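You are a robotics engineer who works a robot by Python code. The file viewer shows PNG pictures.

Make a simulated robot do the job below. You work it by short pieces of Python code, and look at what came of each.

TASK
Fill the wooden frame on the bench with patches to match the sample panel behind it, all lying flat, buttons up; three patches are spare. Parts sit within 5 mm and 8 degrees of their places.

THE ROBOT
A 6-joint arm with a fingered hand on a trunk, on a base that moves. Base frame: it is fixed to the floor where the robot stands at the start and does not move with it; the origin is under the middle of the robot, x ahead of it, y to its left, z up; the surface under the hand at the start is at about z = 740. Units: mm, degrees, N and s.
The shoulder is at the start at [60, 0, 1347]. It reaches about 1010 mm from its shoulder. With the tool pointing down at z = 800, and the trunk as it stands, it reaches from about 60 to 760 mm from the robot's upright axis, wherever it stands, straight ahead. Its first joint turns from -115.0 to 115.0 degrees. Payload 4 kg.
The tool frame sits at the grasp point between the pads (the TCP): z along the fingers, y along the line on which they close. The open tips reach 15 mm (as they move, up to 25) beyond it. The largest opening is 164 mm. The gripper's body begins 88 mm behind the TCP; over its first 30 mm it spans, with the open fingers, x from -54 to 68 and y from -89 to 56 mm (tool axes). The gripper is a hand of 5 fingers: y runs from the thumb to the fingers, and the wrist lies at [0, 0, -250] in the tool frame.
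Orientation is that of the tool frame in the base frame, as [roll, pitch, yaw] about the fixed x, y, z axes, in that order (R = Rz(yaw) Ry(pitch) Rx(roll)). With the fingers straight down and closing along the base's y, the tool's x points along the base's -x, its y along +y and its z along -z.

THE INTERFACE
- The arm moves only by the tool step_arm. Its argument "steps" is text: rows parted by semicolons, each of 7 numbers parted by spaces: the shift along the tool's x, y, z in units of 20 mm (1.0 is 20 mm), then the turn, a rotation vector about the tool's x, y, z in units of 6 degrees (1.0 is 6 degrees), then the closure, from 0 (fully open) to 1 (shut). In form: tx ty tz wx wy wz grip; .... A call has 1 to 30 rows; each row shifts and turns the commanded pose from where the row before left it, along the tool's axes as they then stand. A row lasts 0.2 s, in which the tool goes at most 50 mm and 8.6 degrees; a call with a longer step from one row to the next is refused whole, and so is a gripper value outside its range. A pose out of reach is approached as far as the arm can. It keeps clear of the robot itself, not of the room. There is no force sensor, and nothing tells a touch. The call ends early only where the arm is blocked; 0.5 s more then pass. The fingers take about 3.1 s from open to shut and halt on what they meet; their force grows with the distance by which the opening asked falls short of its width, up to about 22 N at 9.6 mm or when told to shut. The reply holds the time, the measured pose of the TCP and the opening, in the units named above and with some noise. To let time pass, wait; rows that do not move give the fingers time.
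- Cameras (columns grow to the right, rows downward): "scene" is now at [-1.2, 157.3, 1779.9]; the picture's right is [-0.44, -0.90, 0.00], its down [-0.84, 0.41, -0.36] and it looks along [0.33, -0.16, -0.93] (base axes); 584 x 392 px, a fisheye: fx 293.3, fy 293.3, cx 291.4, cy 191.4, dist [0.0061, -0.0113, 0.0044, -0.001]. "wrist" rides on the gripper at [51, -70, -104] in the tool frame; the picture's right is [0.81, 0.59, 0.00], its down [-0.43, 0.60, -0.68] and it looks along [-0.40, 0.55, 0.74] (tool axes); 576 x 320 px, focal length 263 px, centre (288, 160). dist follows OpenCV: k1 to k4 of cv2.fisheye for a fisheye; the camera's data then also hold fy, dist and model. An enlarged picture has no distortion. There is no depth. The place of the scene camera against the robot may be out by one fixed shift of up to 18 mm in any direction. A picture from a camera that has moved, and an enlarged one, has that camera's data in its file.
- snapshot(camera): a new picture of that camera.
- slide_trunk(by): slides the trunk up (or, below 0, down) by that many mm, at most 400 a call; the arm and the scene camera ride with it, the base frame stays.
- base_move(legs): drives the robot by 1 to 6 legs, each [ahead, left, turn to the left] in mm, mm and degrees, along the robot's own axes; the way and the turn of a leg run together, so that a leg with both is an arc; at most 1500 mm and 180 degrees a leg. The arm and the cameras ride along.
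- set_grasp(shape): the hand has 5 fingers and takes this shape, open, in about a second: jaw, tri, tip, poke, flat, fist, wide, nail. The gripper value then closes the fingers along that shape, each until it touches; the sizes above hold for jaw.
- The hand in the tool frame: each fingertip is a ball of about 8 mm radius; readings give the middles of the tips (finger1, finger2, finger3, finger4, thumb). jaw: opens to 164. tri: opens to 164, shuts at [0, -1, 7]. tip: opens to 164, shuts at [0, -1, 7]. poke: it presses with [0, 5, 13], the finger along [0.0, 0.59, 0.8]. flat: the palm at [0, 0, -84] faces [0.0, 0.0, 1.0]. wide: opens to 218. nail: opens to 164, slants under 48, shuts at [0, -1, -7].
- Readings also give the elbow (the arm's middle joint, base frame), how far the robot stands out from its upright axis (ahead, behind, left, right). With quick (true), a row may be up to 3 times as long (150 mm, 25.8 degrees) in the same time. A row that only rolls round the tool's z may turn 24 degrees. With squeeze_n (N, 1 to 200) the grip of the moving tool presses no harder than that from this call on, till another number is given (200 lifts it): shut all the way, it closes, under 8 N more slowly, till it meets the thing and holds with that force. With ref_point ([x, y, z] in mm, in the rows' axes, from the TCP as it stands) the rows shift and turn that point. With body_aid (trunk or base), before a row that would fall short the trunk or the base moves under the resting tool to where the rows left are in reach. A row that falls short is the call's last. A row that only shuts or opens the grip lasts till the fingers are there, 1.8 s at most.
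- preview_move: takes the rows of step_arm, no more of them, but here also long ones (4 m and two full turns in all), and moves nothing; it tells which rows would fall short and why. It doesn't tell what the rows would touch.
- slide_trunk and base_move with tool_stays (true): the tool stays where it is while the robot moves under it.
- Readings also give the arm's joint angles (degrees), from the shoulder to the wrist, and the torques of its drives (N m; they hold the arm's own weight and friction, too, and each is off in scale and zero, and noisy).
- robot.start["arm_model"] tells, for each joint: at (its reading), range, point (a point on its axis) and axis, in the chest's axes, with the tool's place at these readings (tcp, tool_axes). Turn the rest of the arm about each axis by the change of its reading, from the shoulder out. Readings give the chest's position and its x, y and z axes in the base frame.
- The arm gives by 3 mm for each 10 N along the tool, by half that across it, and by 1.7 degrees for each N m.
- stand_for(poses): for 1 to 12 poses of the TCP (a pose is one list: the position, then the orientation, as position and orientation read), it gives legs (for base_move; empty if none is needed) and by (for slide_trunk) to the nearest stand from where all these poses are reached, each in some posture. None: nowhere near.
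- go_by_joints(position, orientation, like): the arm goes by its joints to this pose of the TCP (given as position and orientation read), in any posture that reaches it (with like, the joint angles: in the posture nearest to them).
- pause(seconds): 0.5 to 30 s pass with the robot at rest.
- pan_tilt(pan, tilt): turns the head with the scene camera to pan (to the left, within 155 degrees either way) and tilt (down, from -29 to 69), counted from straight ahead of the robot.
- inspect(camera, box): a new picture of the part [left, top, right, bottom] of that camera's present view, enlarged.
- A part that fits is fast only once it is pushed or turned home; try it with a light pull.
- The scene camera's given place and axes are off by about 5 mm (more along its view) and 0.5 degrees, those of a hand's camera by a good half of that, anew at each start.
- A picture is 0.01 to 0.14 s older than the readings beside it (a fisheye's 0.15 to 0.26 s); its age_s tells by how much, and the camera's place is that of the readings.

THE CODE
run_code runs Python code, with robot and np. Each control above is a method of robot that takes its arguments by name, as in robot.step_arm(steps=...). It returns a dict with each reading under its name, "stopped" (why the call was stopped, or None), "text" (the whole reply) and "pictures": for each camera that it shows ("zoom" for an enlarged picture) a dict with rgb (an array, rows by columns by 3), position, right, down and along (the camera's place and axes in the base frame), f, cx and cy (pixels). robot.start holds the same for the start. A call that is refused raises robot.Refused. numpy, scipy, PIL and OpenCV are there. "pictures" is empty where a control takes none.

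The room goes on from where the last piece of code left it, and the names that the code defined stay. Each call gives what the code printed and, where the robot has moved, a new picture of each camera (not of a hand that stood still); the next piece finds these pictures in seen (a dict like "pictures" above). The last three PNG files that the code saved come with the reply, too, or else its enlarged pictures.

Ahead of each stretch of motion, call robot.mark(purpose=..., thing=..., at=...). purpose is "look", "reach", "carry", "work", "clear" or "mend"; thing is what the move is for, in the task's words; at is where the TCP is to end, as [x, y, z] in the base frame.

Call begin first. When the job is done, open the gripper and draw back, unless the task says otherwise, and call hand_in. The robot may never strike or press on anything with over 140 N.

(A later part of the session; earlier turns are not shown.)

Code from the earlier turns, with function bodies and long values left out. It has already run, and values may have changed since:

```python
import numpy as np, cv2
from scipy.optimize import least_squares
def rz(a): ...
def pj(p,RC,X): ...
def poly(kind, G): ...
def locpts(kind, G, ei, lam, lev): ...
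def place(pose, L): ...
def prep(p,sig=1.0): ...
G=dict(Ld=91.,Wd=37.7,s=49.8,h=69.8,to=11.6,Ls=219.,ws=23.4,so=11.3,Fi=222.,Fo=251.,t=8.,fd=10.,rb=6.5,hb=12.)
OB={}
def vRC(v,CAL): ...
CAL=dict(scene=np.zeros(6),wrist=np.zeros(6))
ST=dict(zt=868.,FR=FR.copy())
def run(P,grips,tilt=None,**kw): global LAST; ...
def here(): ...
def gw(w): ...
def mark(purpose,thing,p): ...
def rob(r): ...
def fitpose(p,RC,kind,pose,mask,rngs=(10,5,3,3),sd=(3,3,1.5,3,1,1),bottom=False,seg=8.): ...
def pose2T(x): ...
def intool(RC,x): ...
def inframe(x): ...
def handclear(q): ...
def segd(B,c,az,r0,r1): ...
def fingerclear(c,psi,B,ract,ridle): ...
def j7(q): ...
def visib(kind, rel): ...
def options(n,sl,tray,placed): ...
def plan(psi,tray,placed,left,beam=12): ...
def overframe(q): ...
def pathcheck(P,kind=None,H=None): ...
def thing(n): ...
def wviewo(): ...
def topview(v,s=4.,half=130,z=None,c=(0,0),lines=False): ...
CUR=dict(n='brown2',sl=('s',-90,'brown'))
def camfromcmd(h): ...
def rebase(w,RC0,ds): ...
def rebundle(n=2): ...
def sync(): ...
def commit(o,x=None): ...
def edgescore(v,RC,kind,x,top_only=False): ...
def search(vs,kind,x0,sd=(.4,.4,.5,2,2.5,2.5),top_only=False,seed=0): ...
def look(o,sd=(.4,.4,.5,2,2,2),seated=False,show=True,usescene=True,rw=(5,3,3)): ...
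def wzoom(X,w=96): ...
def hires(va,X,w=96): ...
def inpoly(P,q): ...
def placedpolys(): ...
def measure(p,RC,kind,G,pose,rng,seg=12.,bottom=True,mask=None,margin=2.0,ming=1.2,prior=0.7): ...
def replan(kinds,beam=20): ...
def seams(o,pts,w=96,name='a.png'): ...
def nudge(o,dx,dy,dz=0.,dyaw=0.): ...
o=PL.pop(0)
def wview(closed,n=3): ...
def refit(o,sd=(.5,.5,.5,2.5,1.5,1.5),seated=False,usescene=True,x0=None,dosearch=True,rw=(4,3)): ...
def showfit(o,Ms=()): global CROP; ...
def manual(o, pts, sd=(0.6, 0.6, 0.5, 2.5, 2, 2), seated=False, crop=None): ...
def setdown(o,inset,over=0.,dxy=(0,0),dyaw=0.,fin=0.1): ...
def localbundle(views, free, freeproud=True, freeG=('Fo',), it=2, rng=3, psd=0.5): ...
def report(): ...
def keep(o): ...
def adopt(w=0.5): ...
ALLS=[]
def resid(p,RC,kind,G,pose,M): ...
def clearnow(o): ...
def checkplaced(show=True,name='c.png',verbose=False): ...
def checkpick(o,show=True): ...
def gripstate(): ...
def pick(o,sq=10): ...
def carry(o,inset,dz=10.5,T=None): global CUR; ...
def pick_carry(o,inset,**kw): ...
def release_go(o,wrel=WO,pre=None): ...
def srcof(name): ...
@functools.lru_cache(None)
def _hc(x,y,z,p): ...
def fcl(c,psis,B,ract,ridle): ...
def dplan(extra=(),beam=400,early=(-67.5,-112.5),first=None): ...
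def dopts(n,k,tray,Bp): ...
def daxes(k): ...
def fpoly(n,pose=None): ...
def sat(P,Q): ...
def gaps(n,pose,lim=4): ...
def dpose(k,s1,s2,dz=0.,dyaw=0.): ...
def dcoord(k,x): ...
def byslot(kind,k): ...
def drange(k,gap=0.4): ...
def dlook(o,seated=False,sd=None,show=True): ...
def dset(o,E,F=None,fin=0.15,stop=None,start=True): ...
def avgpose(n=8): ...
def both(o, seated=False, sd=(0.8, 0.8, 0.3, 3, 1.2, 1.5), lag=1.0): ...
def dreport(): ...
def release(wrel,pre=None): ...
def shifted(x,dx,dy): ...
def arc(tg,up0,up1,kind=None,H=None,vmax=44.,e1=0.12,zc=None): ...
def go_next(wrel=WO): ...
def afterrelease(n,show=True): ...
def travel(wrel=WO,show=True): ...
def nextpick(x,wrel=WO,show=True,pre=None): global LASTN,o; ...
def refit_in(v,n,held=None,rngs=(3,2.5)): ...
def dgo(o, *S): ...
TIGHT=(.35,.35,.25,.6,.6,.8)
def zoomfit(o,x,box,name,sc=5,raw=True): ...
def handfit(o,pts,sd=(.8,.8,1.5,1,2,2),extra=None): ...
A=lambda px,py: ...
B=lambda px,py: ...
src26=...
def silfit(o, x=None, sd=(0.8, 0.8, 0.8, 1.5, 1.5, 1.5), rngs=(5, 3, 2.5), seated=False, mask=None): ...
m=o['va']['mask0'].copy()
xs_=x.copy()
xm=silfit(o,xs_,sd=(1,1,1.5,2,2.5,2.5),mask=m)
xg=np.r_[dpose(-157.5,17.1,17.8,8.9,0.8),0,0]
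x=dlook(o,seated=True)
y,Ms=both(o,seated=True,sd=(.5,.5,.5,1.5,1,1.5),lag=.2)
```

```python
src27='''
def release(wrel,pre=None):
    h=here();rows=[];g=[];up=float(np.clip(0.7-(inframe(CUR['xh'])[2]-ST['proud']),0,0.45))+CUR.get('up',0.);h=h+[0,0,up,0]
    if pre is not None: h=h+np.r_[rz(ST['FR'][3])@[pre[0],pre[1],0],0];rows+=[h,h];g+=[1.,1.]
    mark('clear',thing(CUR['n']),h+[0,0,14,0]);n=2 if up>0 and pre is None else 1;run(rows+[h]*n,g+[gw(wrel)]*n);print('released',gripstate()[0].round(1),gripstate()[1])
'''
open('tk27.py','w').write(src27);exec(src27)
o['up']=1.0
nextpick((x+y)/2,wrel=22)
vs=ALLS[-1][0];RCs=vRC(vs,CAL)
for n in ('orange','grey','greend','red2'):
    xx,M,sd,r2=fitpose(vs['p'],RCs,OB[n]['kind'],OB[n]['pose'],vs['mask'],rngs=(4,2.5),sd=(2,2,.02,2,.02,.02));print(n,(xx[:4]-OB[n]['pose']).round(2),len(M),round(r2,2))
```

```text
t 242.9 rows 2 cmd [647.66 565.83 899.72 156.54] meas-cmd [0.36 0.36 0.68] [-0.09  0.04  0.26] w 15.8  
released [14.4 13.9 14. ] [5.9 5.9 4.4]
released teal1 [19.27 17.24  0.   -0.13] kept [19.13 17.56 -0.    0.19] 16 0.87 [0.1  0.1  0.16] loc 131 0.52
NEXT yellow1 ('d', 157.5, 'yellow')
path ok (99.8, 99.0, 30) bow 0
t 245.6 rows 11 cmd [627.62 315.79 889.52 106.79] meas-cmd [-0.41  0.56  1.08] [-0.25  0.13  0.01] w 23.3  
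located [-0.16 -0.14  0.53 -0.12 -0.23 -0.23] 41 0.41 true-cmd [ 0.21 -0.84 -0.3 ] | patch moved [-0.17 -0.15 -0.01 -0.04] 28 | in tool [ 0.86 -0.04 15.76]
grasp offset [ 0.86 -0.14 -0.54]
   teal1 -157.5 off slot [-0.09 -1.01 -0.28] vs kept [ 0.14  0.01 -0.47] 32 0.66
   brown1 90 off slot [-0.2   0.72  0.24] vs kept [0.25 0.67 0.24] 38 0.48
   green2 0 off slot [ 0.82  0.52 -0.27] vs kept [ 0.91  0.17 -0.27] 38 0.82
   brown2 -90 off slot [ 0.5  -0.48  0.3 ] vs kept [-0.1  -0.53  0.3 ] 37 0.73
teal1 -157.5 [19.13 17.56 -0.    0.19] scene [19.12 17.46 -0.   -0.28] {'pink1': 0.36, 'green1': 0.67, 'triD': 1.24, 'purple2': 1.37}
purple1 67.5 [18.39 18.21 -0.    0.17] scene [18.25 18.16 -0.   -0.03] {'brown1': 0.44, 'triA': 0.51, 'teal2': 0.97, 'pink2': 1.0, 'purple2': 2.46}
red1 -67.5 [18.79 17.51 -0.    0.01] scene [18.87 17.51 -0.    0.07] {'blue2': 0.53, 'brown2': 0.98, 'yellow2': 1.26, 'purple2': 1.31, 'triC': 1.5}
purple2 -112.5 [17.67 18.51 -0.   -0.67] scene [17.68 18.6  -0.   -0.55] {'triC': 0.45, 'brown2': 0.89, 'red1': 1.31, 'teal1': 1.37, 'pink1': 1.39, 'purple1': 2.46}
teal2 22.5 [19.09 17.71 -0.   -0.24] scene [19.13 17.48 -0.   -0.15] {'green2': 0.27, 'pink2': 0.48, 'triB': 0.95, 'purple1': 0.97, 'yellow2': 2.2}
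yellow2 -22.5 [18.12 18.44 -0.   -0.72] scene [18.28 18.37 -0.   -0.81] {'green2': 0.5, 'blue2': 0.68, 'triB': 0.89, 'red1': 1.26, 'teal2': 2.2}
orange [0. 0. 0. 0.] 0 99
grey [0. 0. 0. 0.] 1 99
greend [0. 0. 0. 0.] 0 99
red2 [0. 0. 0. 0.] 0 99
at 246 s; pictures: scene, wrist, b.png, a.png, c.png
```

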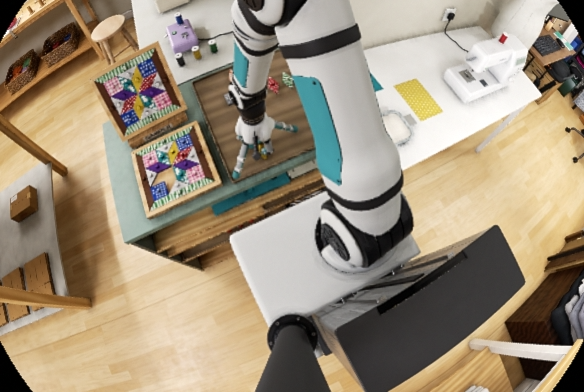

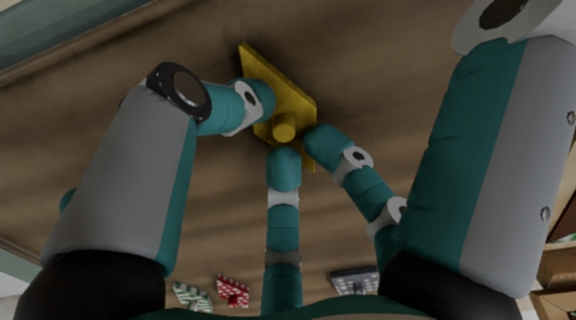

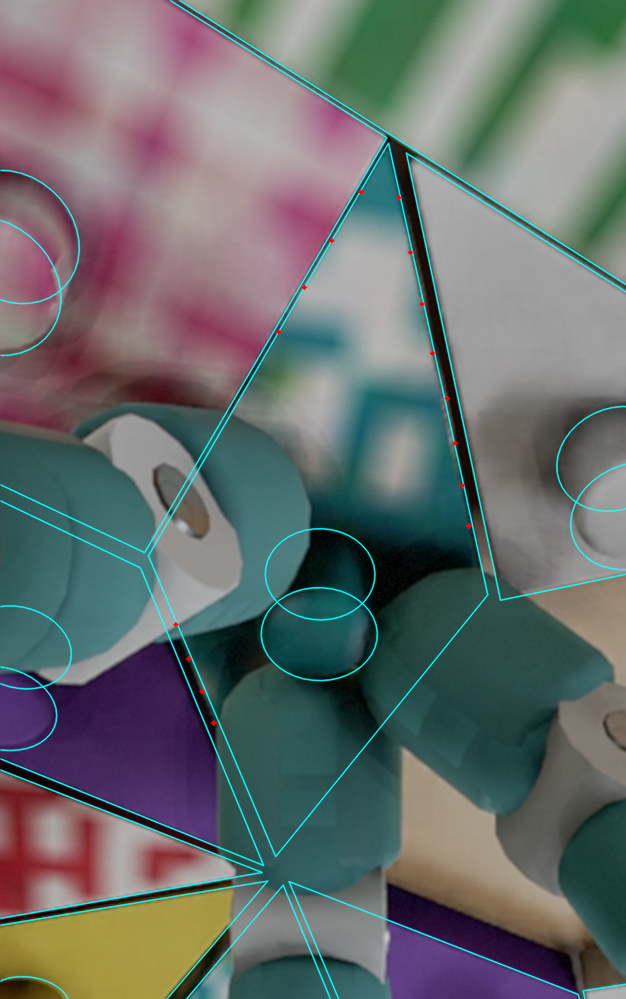

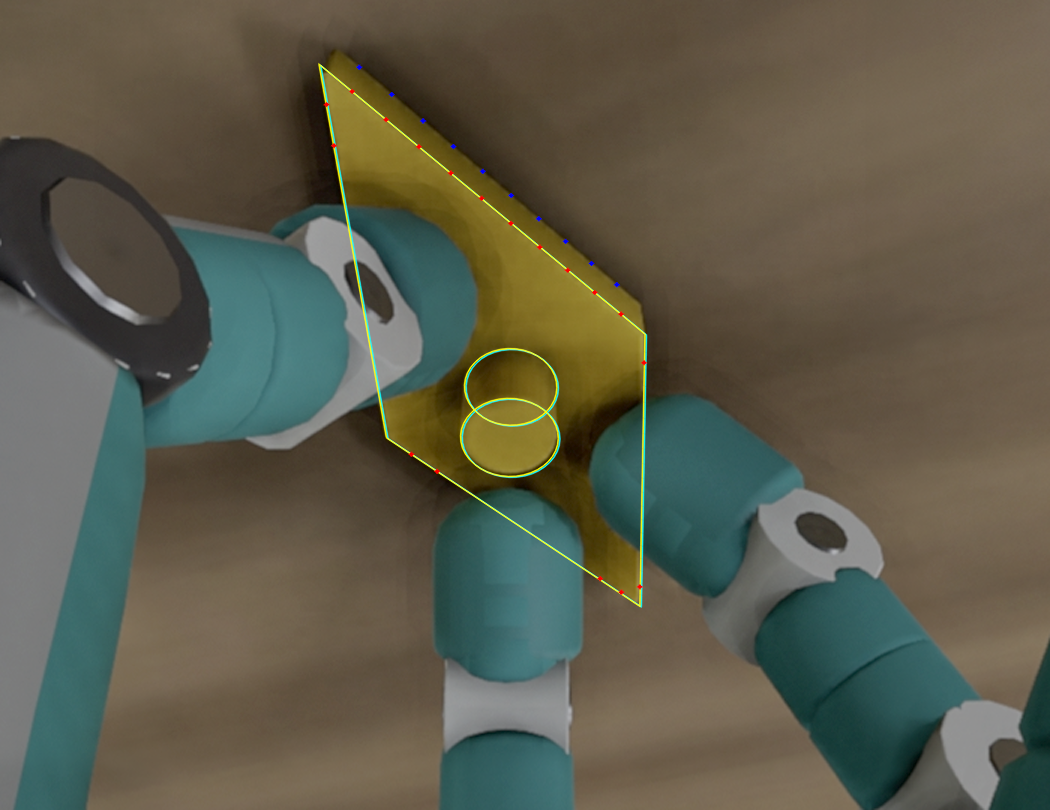

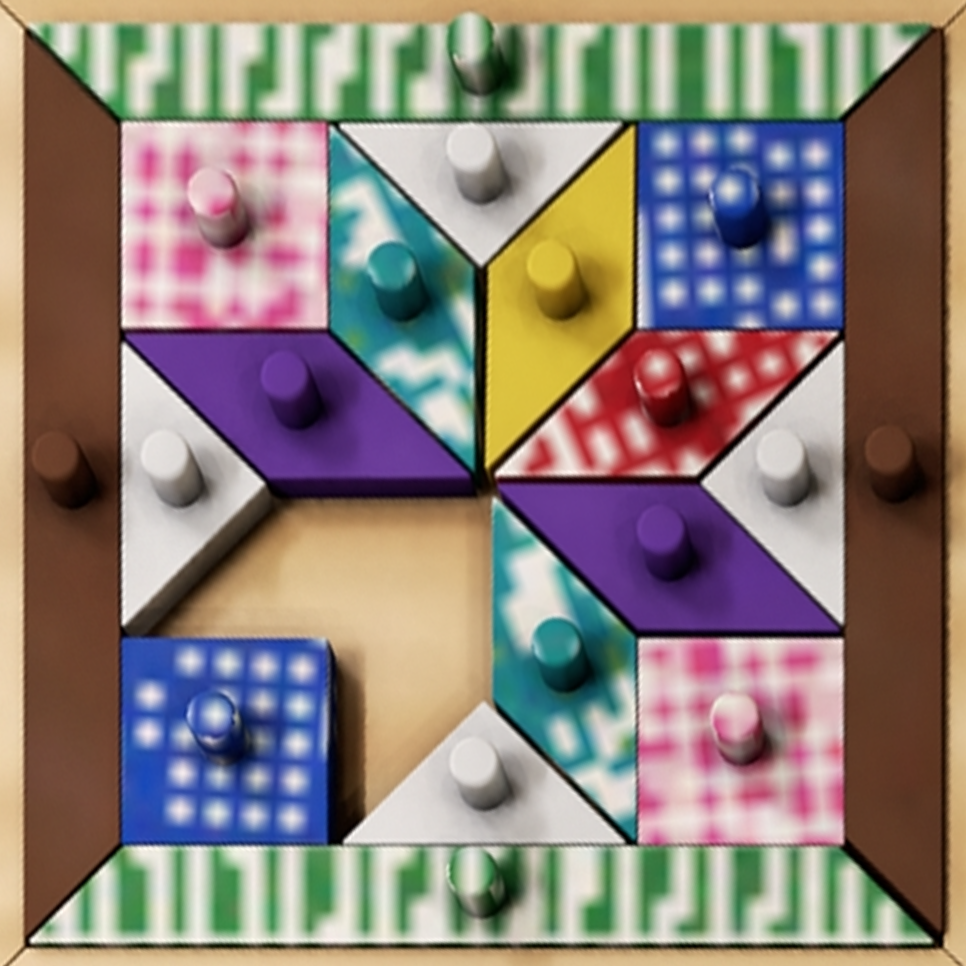

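```python
OB['teal1']['pose']=(OB['teal1']['pose']+OB['teal1']['xs'])/2
R_=drange(157.5);E=(17.6,17.4);print(gaps('yellow1',dpose(157.5,*E)))
pick_carry(o,0,T=dpose(157.5,*E),dz=10.8);x=dlook(o);clearnow(o);y,Ms=both(o)
```

```text
range s1 [15.88 19.19] s2 [  nan 18.74]
{'triD': 1.74, 'yellow2': 1.74, 'blue1': 1.99, 'red1': 1.99, 'teal1': 2.1, 'green1': 2.37, 'purple2': 2.49, 'purple1': 2.5, 'teal2': 3.01}
t 247.0 rows 2 cmd [627.23 316.57 890.07 106.79] meas-cmd [-0.2   1.1   0.53] [-0.25  0.13  0.01] w 5.6  
tips r [10.1 11.  11.9] z [7.2 7.6 6.6]
path ok (149.1, 154.9, 52) bow 0
t 250.0 rows 12 cmd [649.09 602.9  911.17  78.04] meas-cmd [-0.83 -0.48  1.83] [-0.08  0.12 -0.04] w 5.3  
tips r [10.1 10.6 11.9] z [7.2 7.8 6.6]
wrist [-0.81  0.15  0.52 -0.   -0.11 -0.  ] 114 0.47
prior  [-42.71  16.52  12.53 -22.59   0.26   0.01] 
search [-43.37  17.04  12.49 -22.85   1.21   0.02] 4.4 
fit    [-43.4   17.03  12.5  -22.87   1.2    0.01] [0.16 0.13 0.29 0.43 0.73 0.85] [0.11] [25] scene loc 165 0.49
off slot [ 0.33 -1.08 10.5  -0.37]
s1,s2,dz,yaw [17.03 18.64 10.5  -0.37] {'triD': 0.45, 'teal1': 1.27, 'green1': 1.3, 'blue1': 2.42, 'purple2': 2.45, 'red1': 3.13, 'yellow2': 3.26}
clear: active 24.5 idle 26.1 panel 146.2 psi 78.4
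both [17.04 18.61 10.53 -0.37] [1.15 0.04 0.81] [0.12 0.12 0.25 0.25 0.64 0.47 0.52] 23 20 {'triD': 0.49, 'teal1': 1.28, 'green1': 1.33, 'blue1': 2.41, 'purple2': 2.44, 'red1': 3.09, 'yellow2': 3.23, 'purple1': 3.98}
at 250 s; pictures: scene, wrist, a.png, b.png
```

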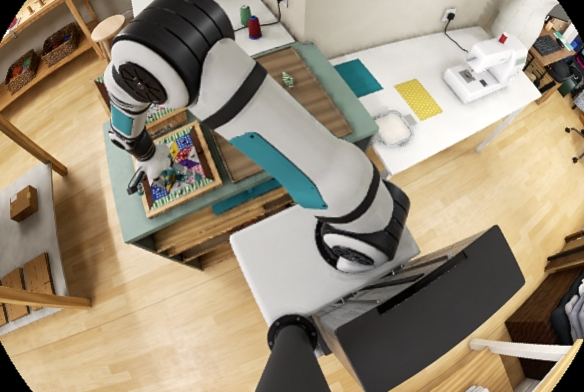

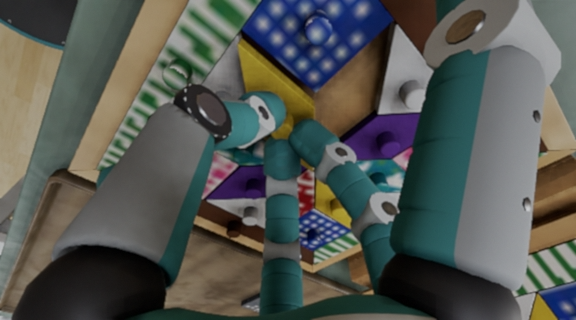

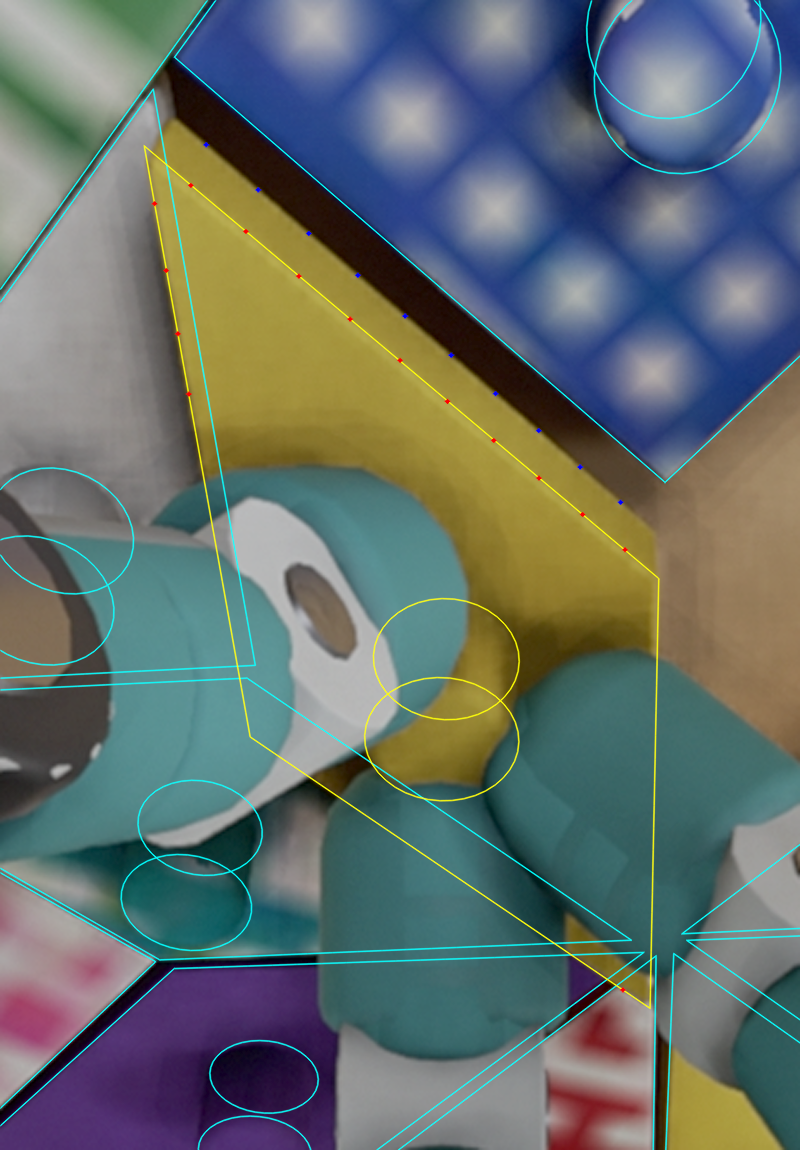

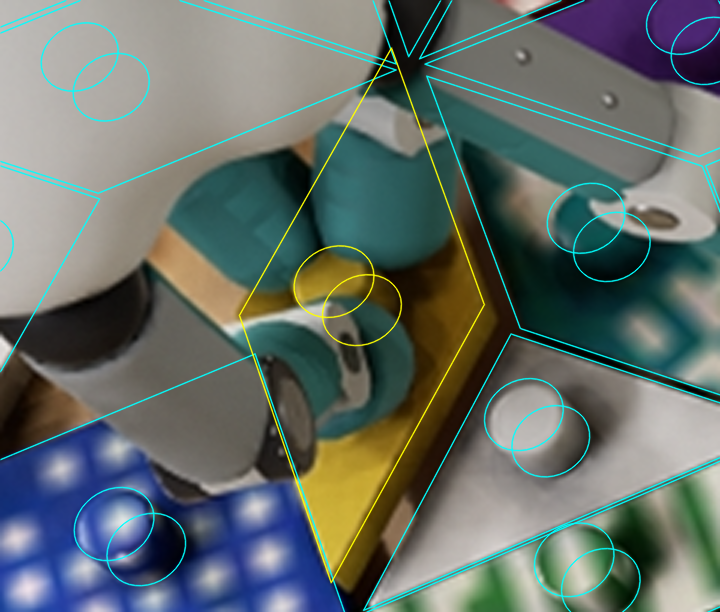

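```python
dgo(o,(17.6,17.3,9.9,-.1),(17.6,17.3,8.2,-.1),(17.6,17.3,6.0,-.1),(17.6,17.3,3.6,-.1))
x=dlook(o,sd=TIGHT,seated=True);print(gripstate())
```

```text
t 251.3 rows 5 cmd [650.42 603.48 904.27  78.32] meas-cmd [-0.39 -0.08 -0.37] [-0.1   0.02  0.08] w 5.3  
wrist [-0.3   0.71  0.44 -0.05 -0.1  -0.14] 101 0.51
prior  [-41.38  17.59   6.11 -22.49   1.11   0.01] 
search [-41.38  17.61   6.14 -22.51   1.16   0.12] 4.1 
fit    [-41.32  17.58   6.13 -22.4    1.1   -0.16] [0.14 0.14 0.28 0.3  0.62 0.59] [0.13] [15] scene loc 160 0.49
off slot [ 2.41 -0.53  4.13  0.1 ]
s1,s2,dz,yaw [17.58 16.78  4.13  0.1 ] {'yellow2': 1.04, 'purple1': 1.81, 'blue1': 2.0, 'red1': 2.05, 'teal1': 2.1, 'triD': 2.31, 'teal2': 2.32, 'purple2': 2.54, 'green1': 3.24}
(array([10.08464179, 10.56456341, 11.90168055]), array([7.2, 7.8, 6.6]))
at 251 s; pictures: scene, wrist, a.png, b.png
```

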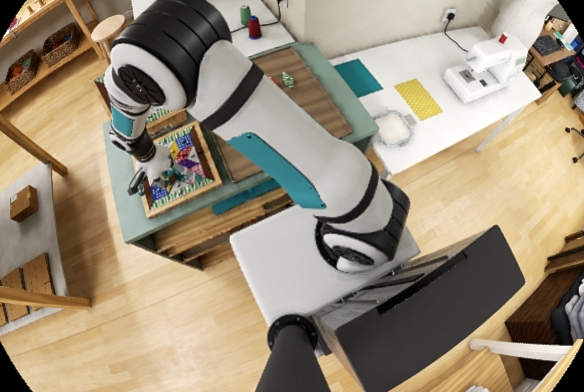

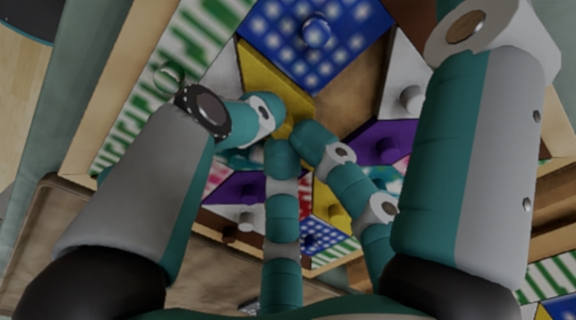

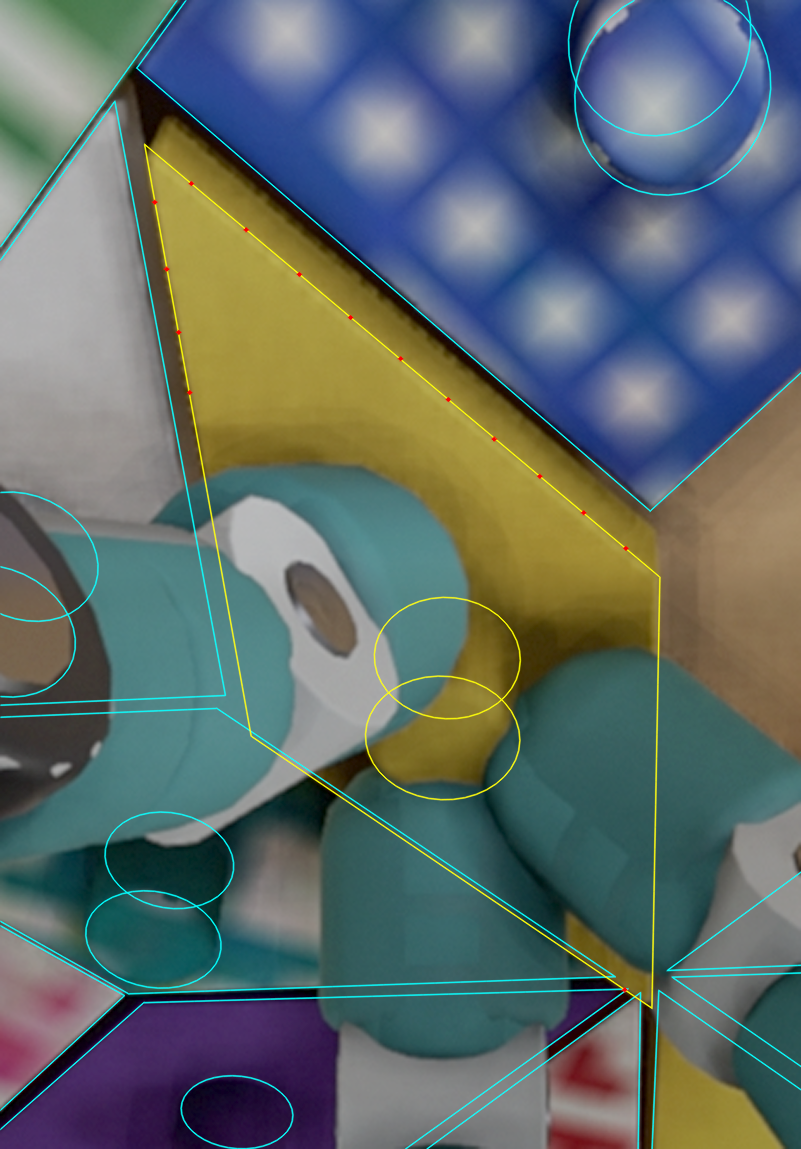

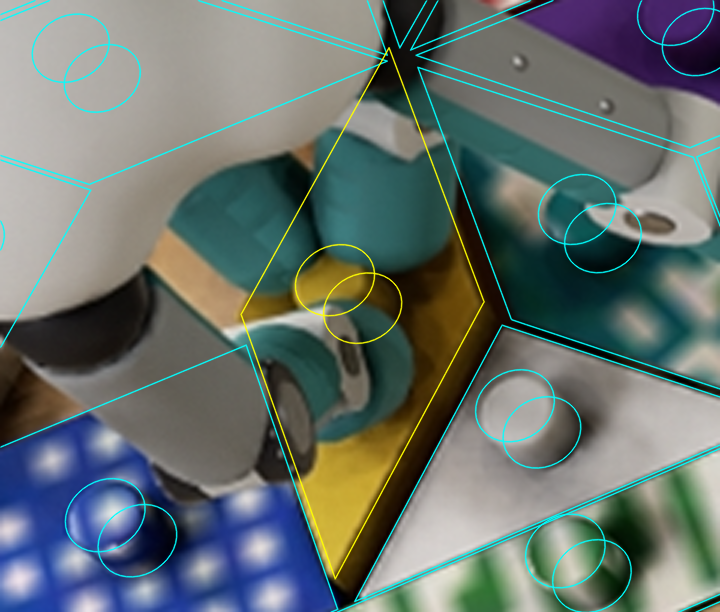

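```python
dgo(o,(17.5,17.9,2.7),(17.3,19.0,1.3),(17.3,19.0,0.15))
x=dlook(o,seated=True);y,Ms=both(o,seated=True,sd=(.5,.5,.3,1.5,1,1.5),lag=.2);print(gripstate())
```

```text
t 252.3 rows 4 cmd [647.57 603.18 900.29  78.21] meas-cmd [-0.17  0.42  0.51] [-0.08  0.12  0.18] w 5.4  
wrist [ 0.17  0.66  0.82 -0.03 -0.01 -0.2 ] 97 0.48
prior  [-43.54  17.61   1.81 -22.4    1.13  -0.16] 
search [-43.67  17.45   1.76 -22.43   1.16   0.09] 4.9 
fit    [-43.57  17.45   1.83 -22.28   1.19  -0.2 ] [0.15 0.12 0.23 0.39 0.8  0.76] [0.07] [15] scene loc 156 0.49
off slot [ 0.16 -0.66 -0.17  0.22]
s1,s2,dz,yaw [17.45 18.47 -0.17  0.22] {'triD': 0.53, 'green1': 0.95, 'teal1': 1.95, 'blue1': 2.11, 'yellow2': 2.66, 'purple2': 3.06, 'red1': 3.12, 'purple1': 3.41, 'teal2': 3.91}
both [17.53 18.39  0.05  0.09] [0.67 0.26 0.1 ] [0.12 0.11 0.19 0.22 0.73 0.37 0.19] 14 13 {'triD': 0.71, 'green1': 1.01, 'teal1': 2.04, 'blue1': 2.05, 'yellow2': 2.68, 'purple2': 3.05, 'red1': 3.13, 'purple1': 3.43, 'teal2': 3.94}
(array([10.08464179, 10.56456341, 11.90168055]), array([7.2, 7.8, 6.6]))
at 252 s; pictures: scene, wrist, a.png, b.png
```

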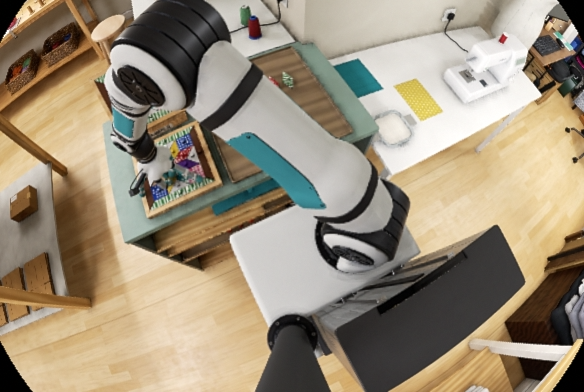

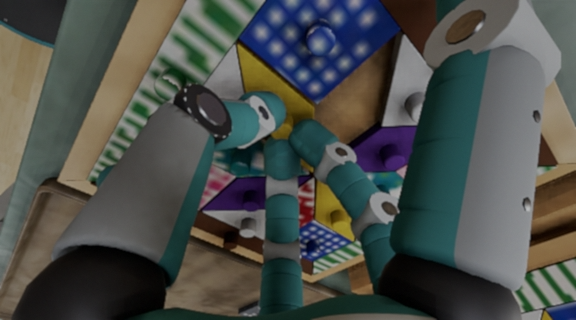

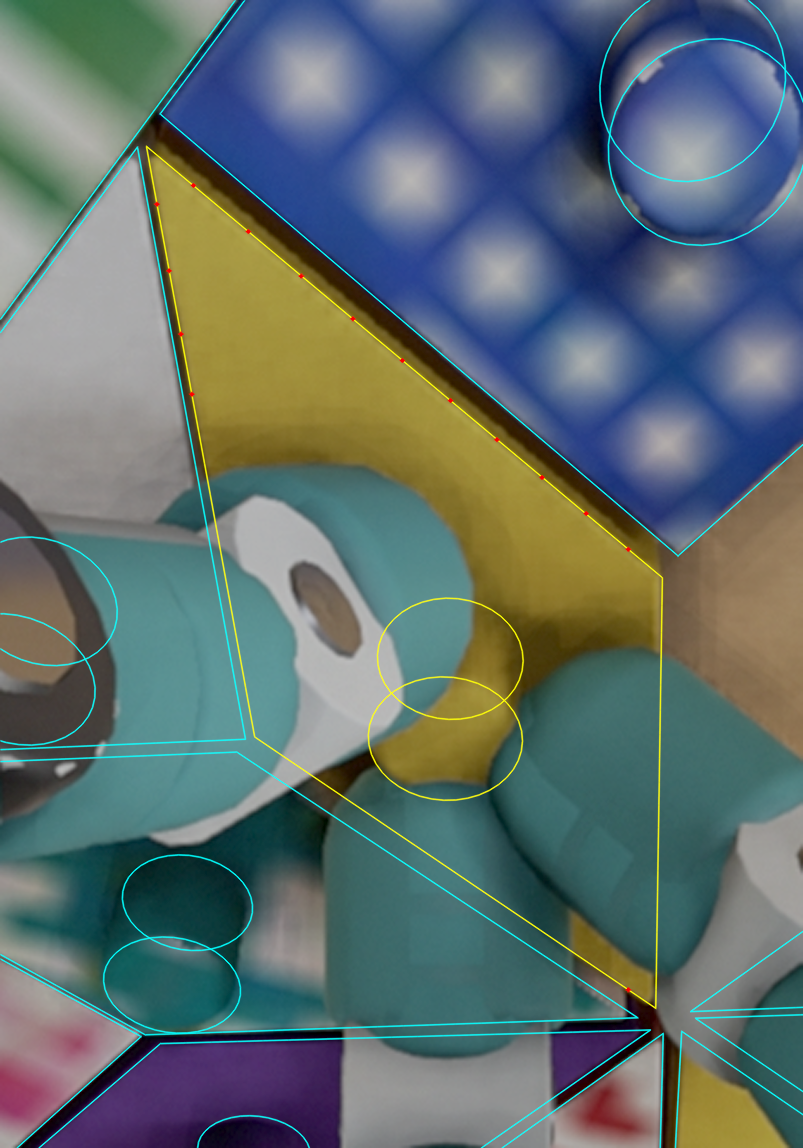

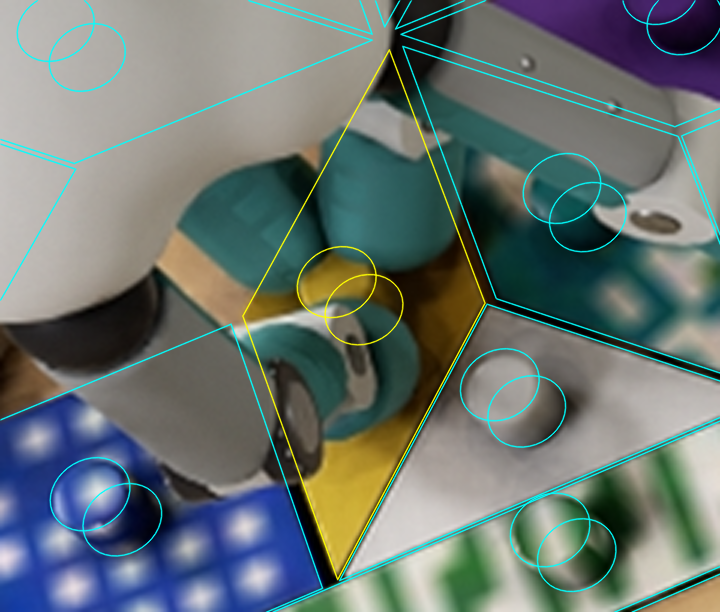

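```python
nextpick((x+y)/2,wrel=22);drange(112.5)
```

```text
t 253.9 rows 2 cmd [647.57 603.18 900.74  78.21] meas-cmd [-0.26  0.38  0.16] [-0.1   0.02  0.19] w 21.2  
released [18.  19.1 19.2] [7.8 7.  7. ]
released yellow1 [17.17 18.75 -0.   -0.4 ] kept [17.49 18.43 -0.    0.15] 16 0.32 [0.12 0.06 0.12] loc 121 0.49
NEXT red2 ('d', 112.5, 'red')
path ok (100.5, 99.0, 52) bow 0
t 257.6 rows 16 cmd [842.89 174.5  889.52  85.36] meas-cmd [-0.63  0.9   0.28] [-0.3   0.02 -0.06] w 22.7  
located [-0.47  0.58  0.79 -0.05 -0.11 -0.05] 8 0.2 true-cmd [ 0.33 -1.24 -0.1 ] | patch moved [-0.24 -0.1  -0.01 -0.1 ] 27 | in tool [ 1.13 -0.56 15.96]
grasp offset [ 1.13 -0.66 -0.34]
   yellow1 157.5 off slot [ 0.05 -0.84 -0.51] vs kept [ 0.01  0.1  -0.11] 32 0.44
   brown1 90 off slot [-0.23  0.7   0.25] vs kept [0.22 0.65 0.25] 38 0.49
   green2 0 off slot [ 0.82  0.53 -0.26] vs kept [ 0.92  0.19 -0.26] 37 0.82
   brown2 -90 off slot [ 0.53 -0.58  0.38] vs kept [-0.07 -0.63  0.38] 38 0.77
teal1 -157.5 [19.13 17.51 -0.   -0.05] scene [19.14 17.44 -0.   -0.25] {'pink1': 0.5, 'green1': 0.68, 'triD': 1.2, 'purple2': 1.35, 'yellow1': 1.38}
purple1 67.5 [18.39 18.21 -0.    0.17] scene [18.25 18.15 -0.   -0.03] {'brown1': 0.44, 'triA': 0.51, 'teal2': 0.97, 'pink2': 1.0, 'purple2': 2.46}
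red1 -67.5 [18.79 17.51 -0.    0.01] scene [18.88 17.52 -0.    0.08] {'blue2': 0.53, 'brown2': 0.98, 'yellow2': 1.26, 'purple2': 1.31, 'triC': 1.5}
purple2 -112.5 [17.67 18.51 -0.   -0.67] scene [17.68 18.51 -0.   -0.74] {'triC': 0.45, 'brown2': 0.89, 'red1': 1.31, 'teal1': 1.35, 'pink1': 1.39, 'purple1': 2.46}
teal2 22.5 [19.09 17.71 -0.   -0.24] scene [19.09 17.49 -0.   -0.14] {'green2': 0.27, 'pink2': 0.48, 'triB': 0.95, 'purple1': 0.97, 'yellow2': 2.2}
yellow2 -22.5 [18.12 18.44 -0.   -0.72] scene [18.3  18.35 -0.   -0.78] {'green2': 0.5, 'blue2': 0.68, 'triB': 0.89, 'red1': 1.26, 'teal2': 2.2}
yellow1 157.5 [17.17 18.75 -0.   -0.4 ] scene [17.27 18.67 -0.   -0.51] {'triD': 0.34, 'green1': 1.01, 'teal1': 1.38, 'blue1': 2.25}
range s1 [16.63 19.01] s2 [16.3  18.59]
at 258 s; pictures: scene, wrist, b.png, a.png, c.png
```

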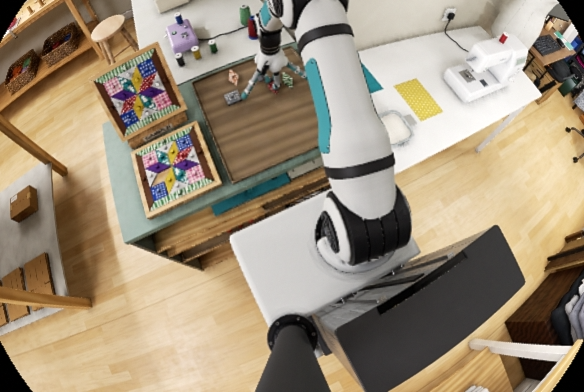

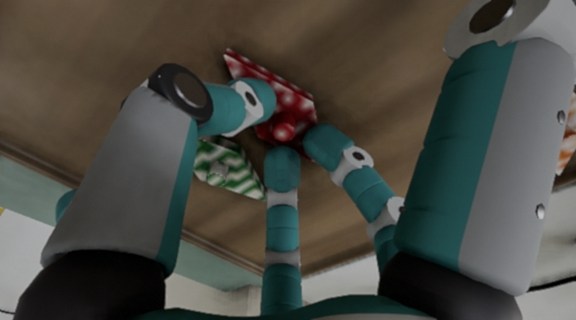

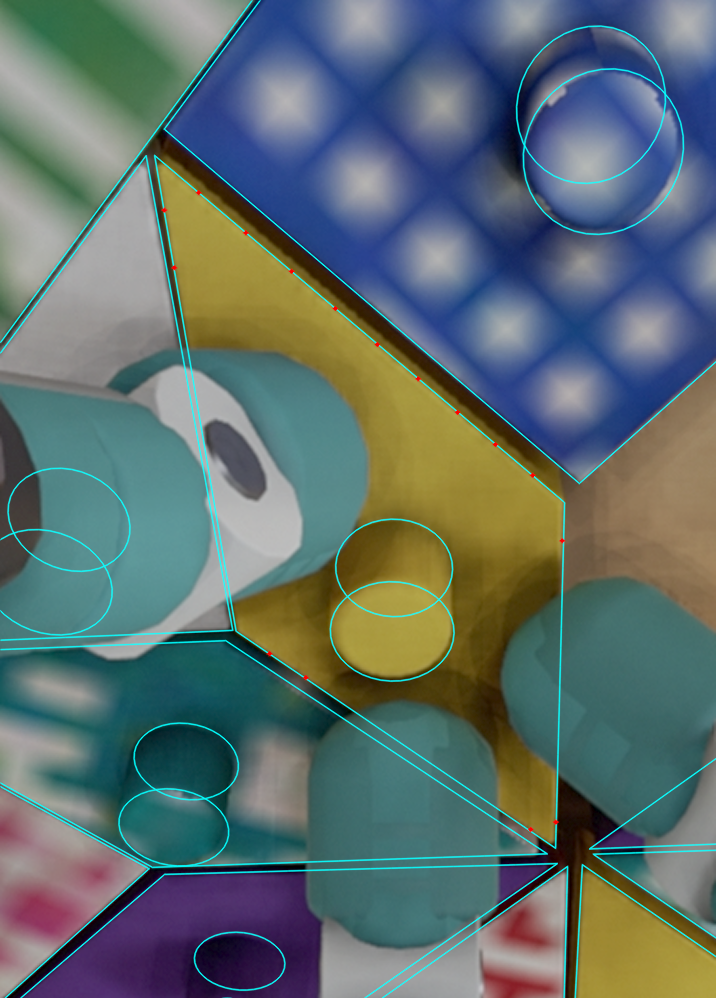

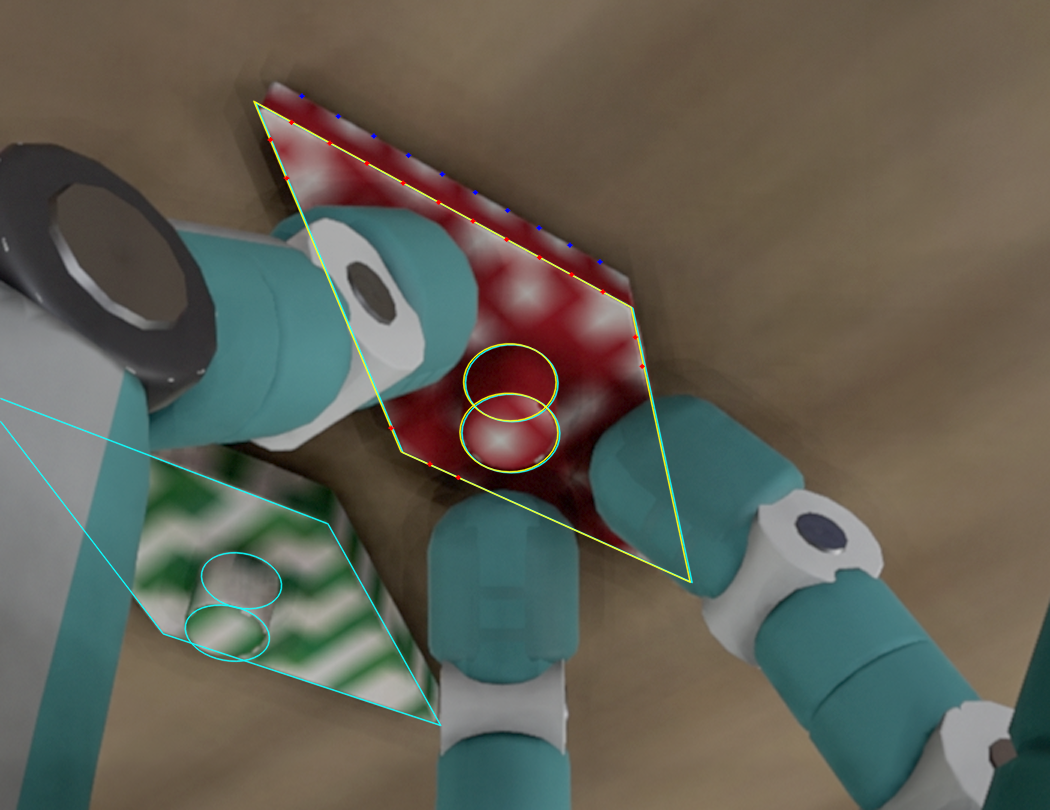

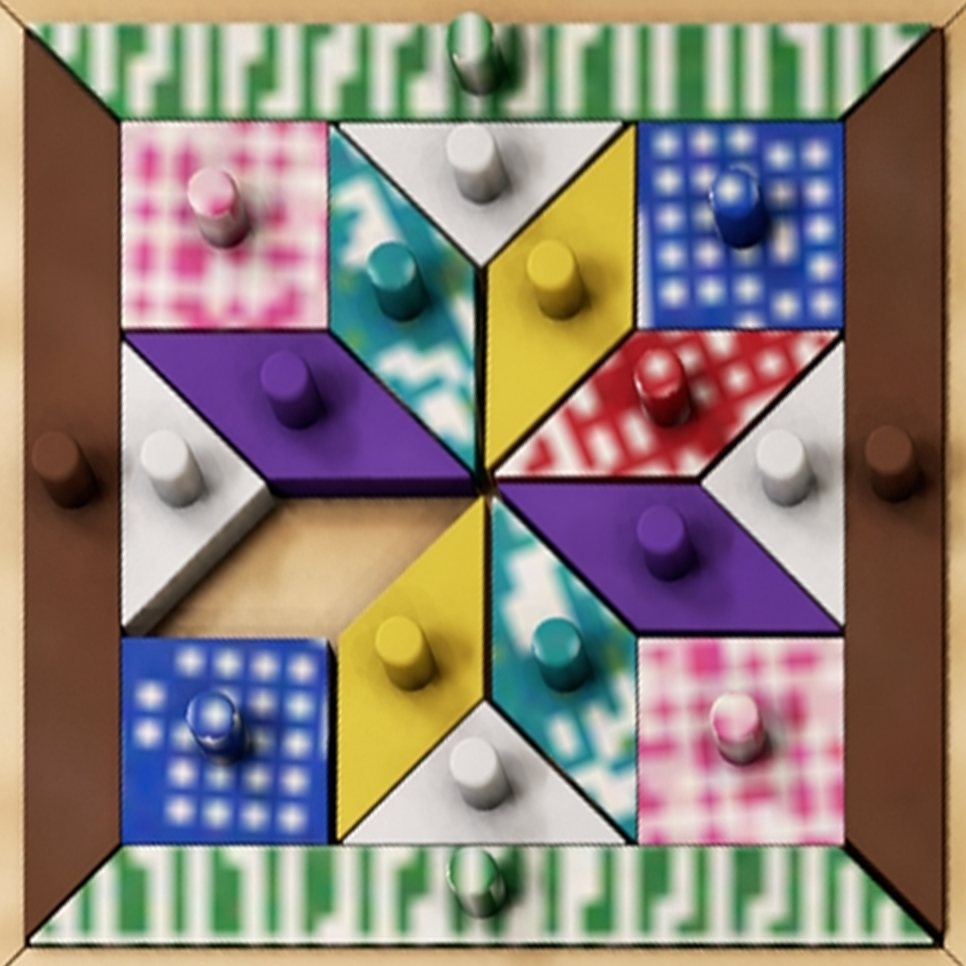

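```python
OB['yellow1']['pose']=(OB['yellow1']['pose']+OB['yellow1']['xs'])/2
R_=drange(112.5);E=tuple(R_.mean(1));print(E,gaps('red2',dpose(112.5,*E)))
pick_carry(o,0,T=dpose(112.5,*E),dz=10.8);x=dlook(o);clearnow(o);y,Ms=both(o)
```

```text
range s1 [16.63 19.01] s2 [16.34 18.59]
(np.float64(17.820226933160633), np.float64(17.46544198633257)) {'triA': 1.53, 'yellow1': 1.53, 'blue1': 1.57, 'purple1': 1.6, 'red1': 1.94, 'brown1': 2.11, 'purple2': 2.52, 'teal2': 2.72, 'teal1': 2.88, 'yellow2': 3.08}
t 258.6 rows 2 cmd [842.33 175.68 889.87  85.36] meas-cmd [0.42 0.12 2.83] [-0.31 -0.08 -0.06] w 2.2  
tips r [12.5 11.1 12.2] z [7.3 8.2 7. ]
path ok (53.7, 95.0, 108) bow 0
t 262.5 rows 17 cmd [673.4  628.03 911.17  22.1 ] meas-cmd [ 0.47  0.28 -1.07] [-0.17  0.15  0.1 ] w 6.4  
tips r [11.6 11.6 11. ] z [7.3 7.1 5.6]
wrist [ 0.7   0.34  0.52  0.07 -0.11 -0.21] 125 0.53
prior  [-17.6   41.99  12.57 -67.39  -0.02   0.17] 
search [-16.69  42.09  12.67 -67.63   0.59   0.84] 5.3 
fit    [-16.77  42.08  12.55 -67.78   0.5    1.08] [0.11 0.15 0.26 0.63 0.74 1.32] [0.06] [25] scene loc 233 0.48
off slot [ 1.34 -1.65 10.55 -0.28]
s1,s2,dz,yaw [16.77 17.9  10.55 -0.28] {'purple1': 0.51, 'triA': 0.97, 'red1': 1.11, 'purple2': 1.82, 'teal2': 1.87, 'yellow1': 2.0, 'yellow2': 2.24, 'brown1': 2.47, 'blue1': 2.78, 'teal1': 3.1}
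clear: active 19.5 idle 39.3 panel 73.9 psi 22.4
both [16.79 17.85 10.46  0.05] [ 0.9   0.37 -0.27] [0.1  0.14 0.25 0.25 0.6  0.54 0.53] 22 14 {'purple1': 0.57, 'red1': 0.88, 'triA': 1.14, 'teal2': 1.66, 'yellow1': 1.91, 'yellow2': 2.01, 'purple2': 2.02, 'blue1': 2.57, 'brown1': 2.61, 'teal1': 3.3}
at 262 s; pictures: scene, wrist, a.png, b.png
```

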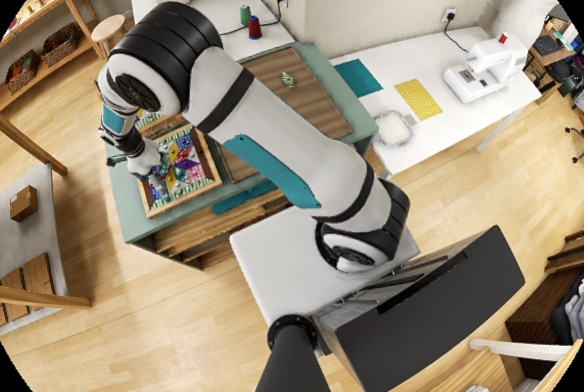

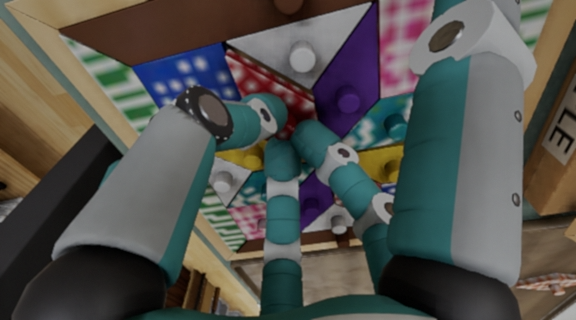

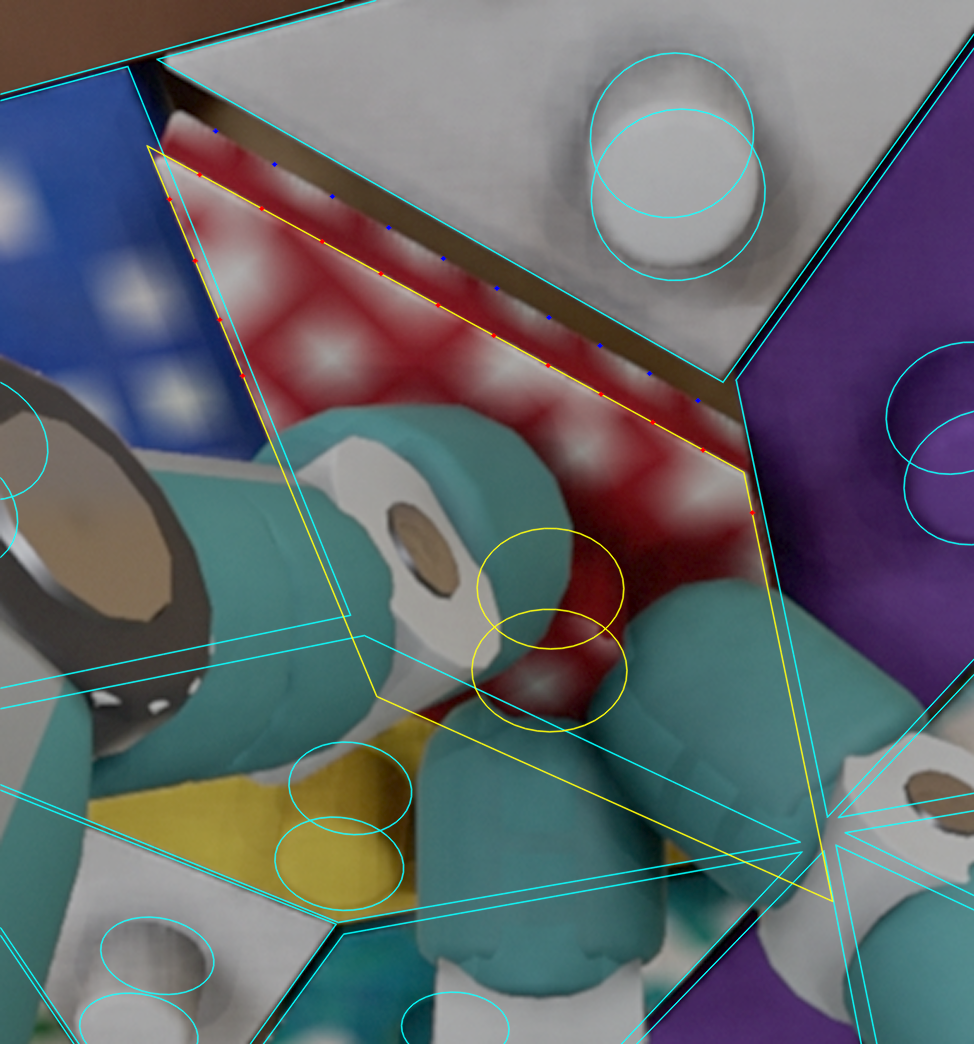

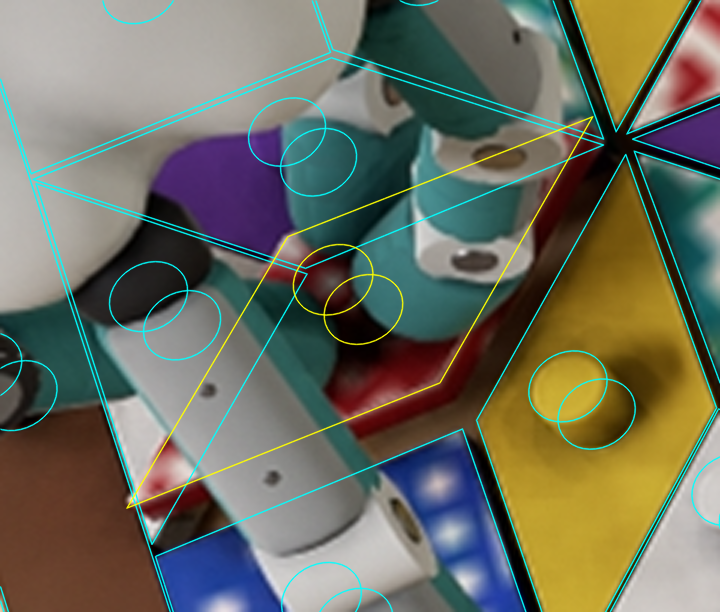

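```python
o['xh']=(x+y)/2
dgo(o,(17.82,17.47,9.8,-.1),(17.82,17.47,8.5,-.1))
x=dlook(o,sd=TIGHT);y,Ms=both(o,sd=TIGHT,lag=.2)
```

```text
t 263.2 rows 3 cmd [672.36 628.5  909.16  22.11] meas-cmd [0.19 0.5  0.04] [-0.17  0.15  0.09] w 5.9  
wrist [ 1.23  0.47  0.64  0.08 -0.11 -0.2 ] 128 0.53
prior  [-17.33  42.27  10.53 -67.77   0.51   1.08] 
search [-17.31  42.46  10.6  -67.91   0.24   0.79] 5.2 
fit    [-17.4   42.44  10.47 -67.94   0.23   0.74] [0.1  0.12 0.25 0.34 0.5  0.74] [0.06] [25] scene loc 231 0.48
off slot [ 0.71 -1.29  8.47 -0.44]
s1,s2,dz,yaw [17.4  17.71  8.47 -0.44] {'triA': 1.05, 'purple1': 1.13, 'yellow1': 1.78, 'red1': 1.86, 'brown1': 2.06, 'blue1': 2.13, 'purple2': 2.3, 'teal2': 2.61, 'teal1': 2.8, 'yellow2': 2.99}
both [17.34 17.76  8.56 -0.21] [0.54 0.33 0.05] [0.1  0.12 0.19 0.21 0.46 0.44 0.19] 22 13 {'purple1': 1.09, 'triA': 1.15, 'red1': 1.63, 'yellow1': 1.86, 'brown1': 2.1, 'blue1': 2.2, 'purple2': 2.21, 'teal2': 2.39, 'yellow2': 2.76, 'teal1': 3.02}
at 263 s; pictures: scene, wrist, a.png, b.png
```

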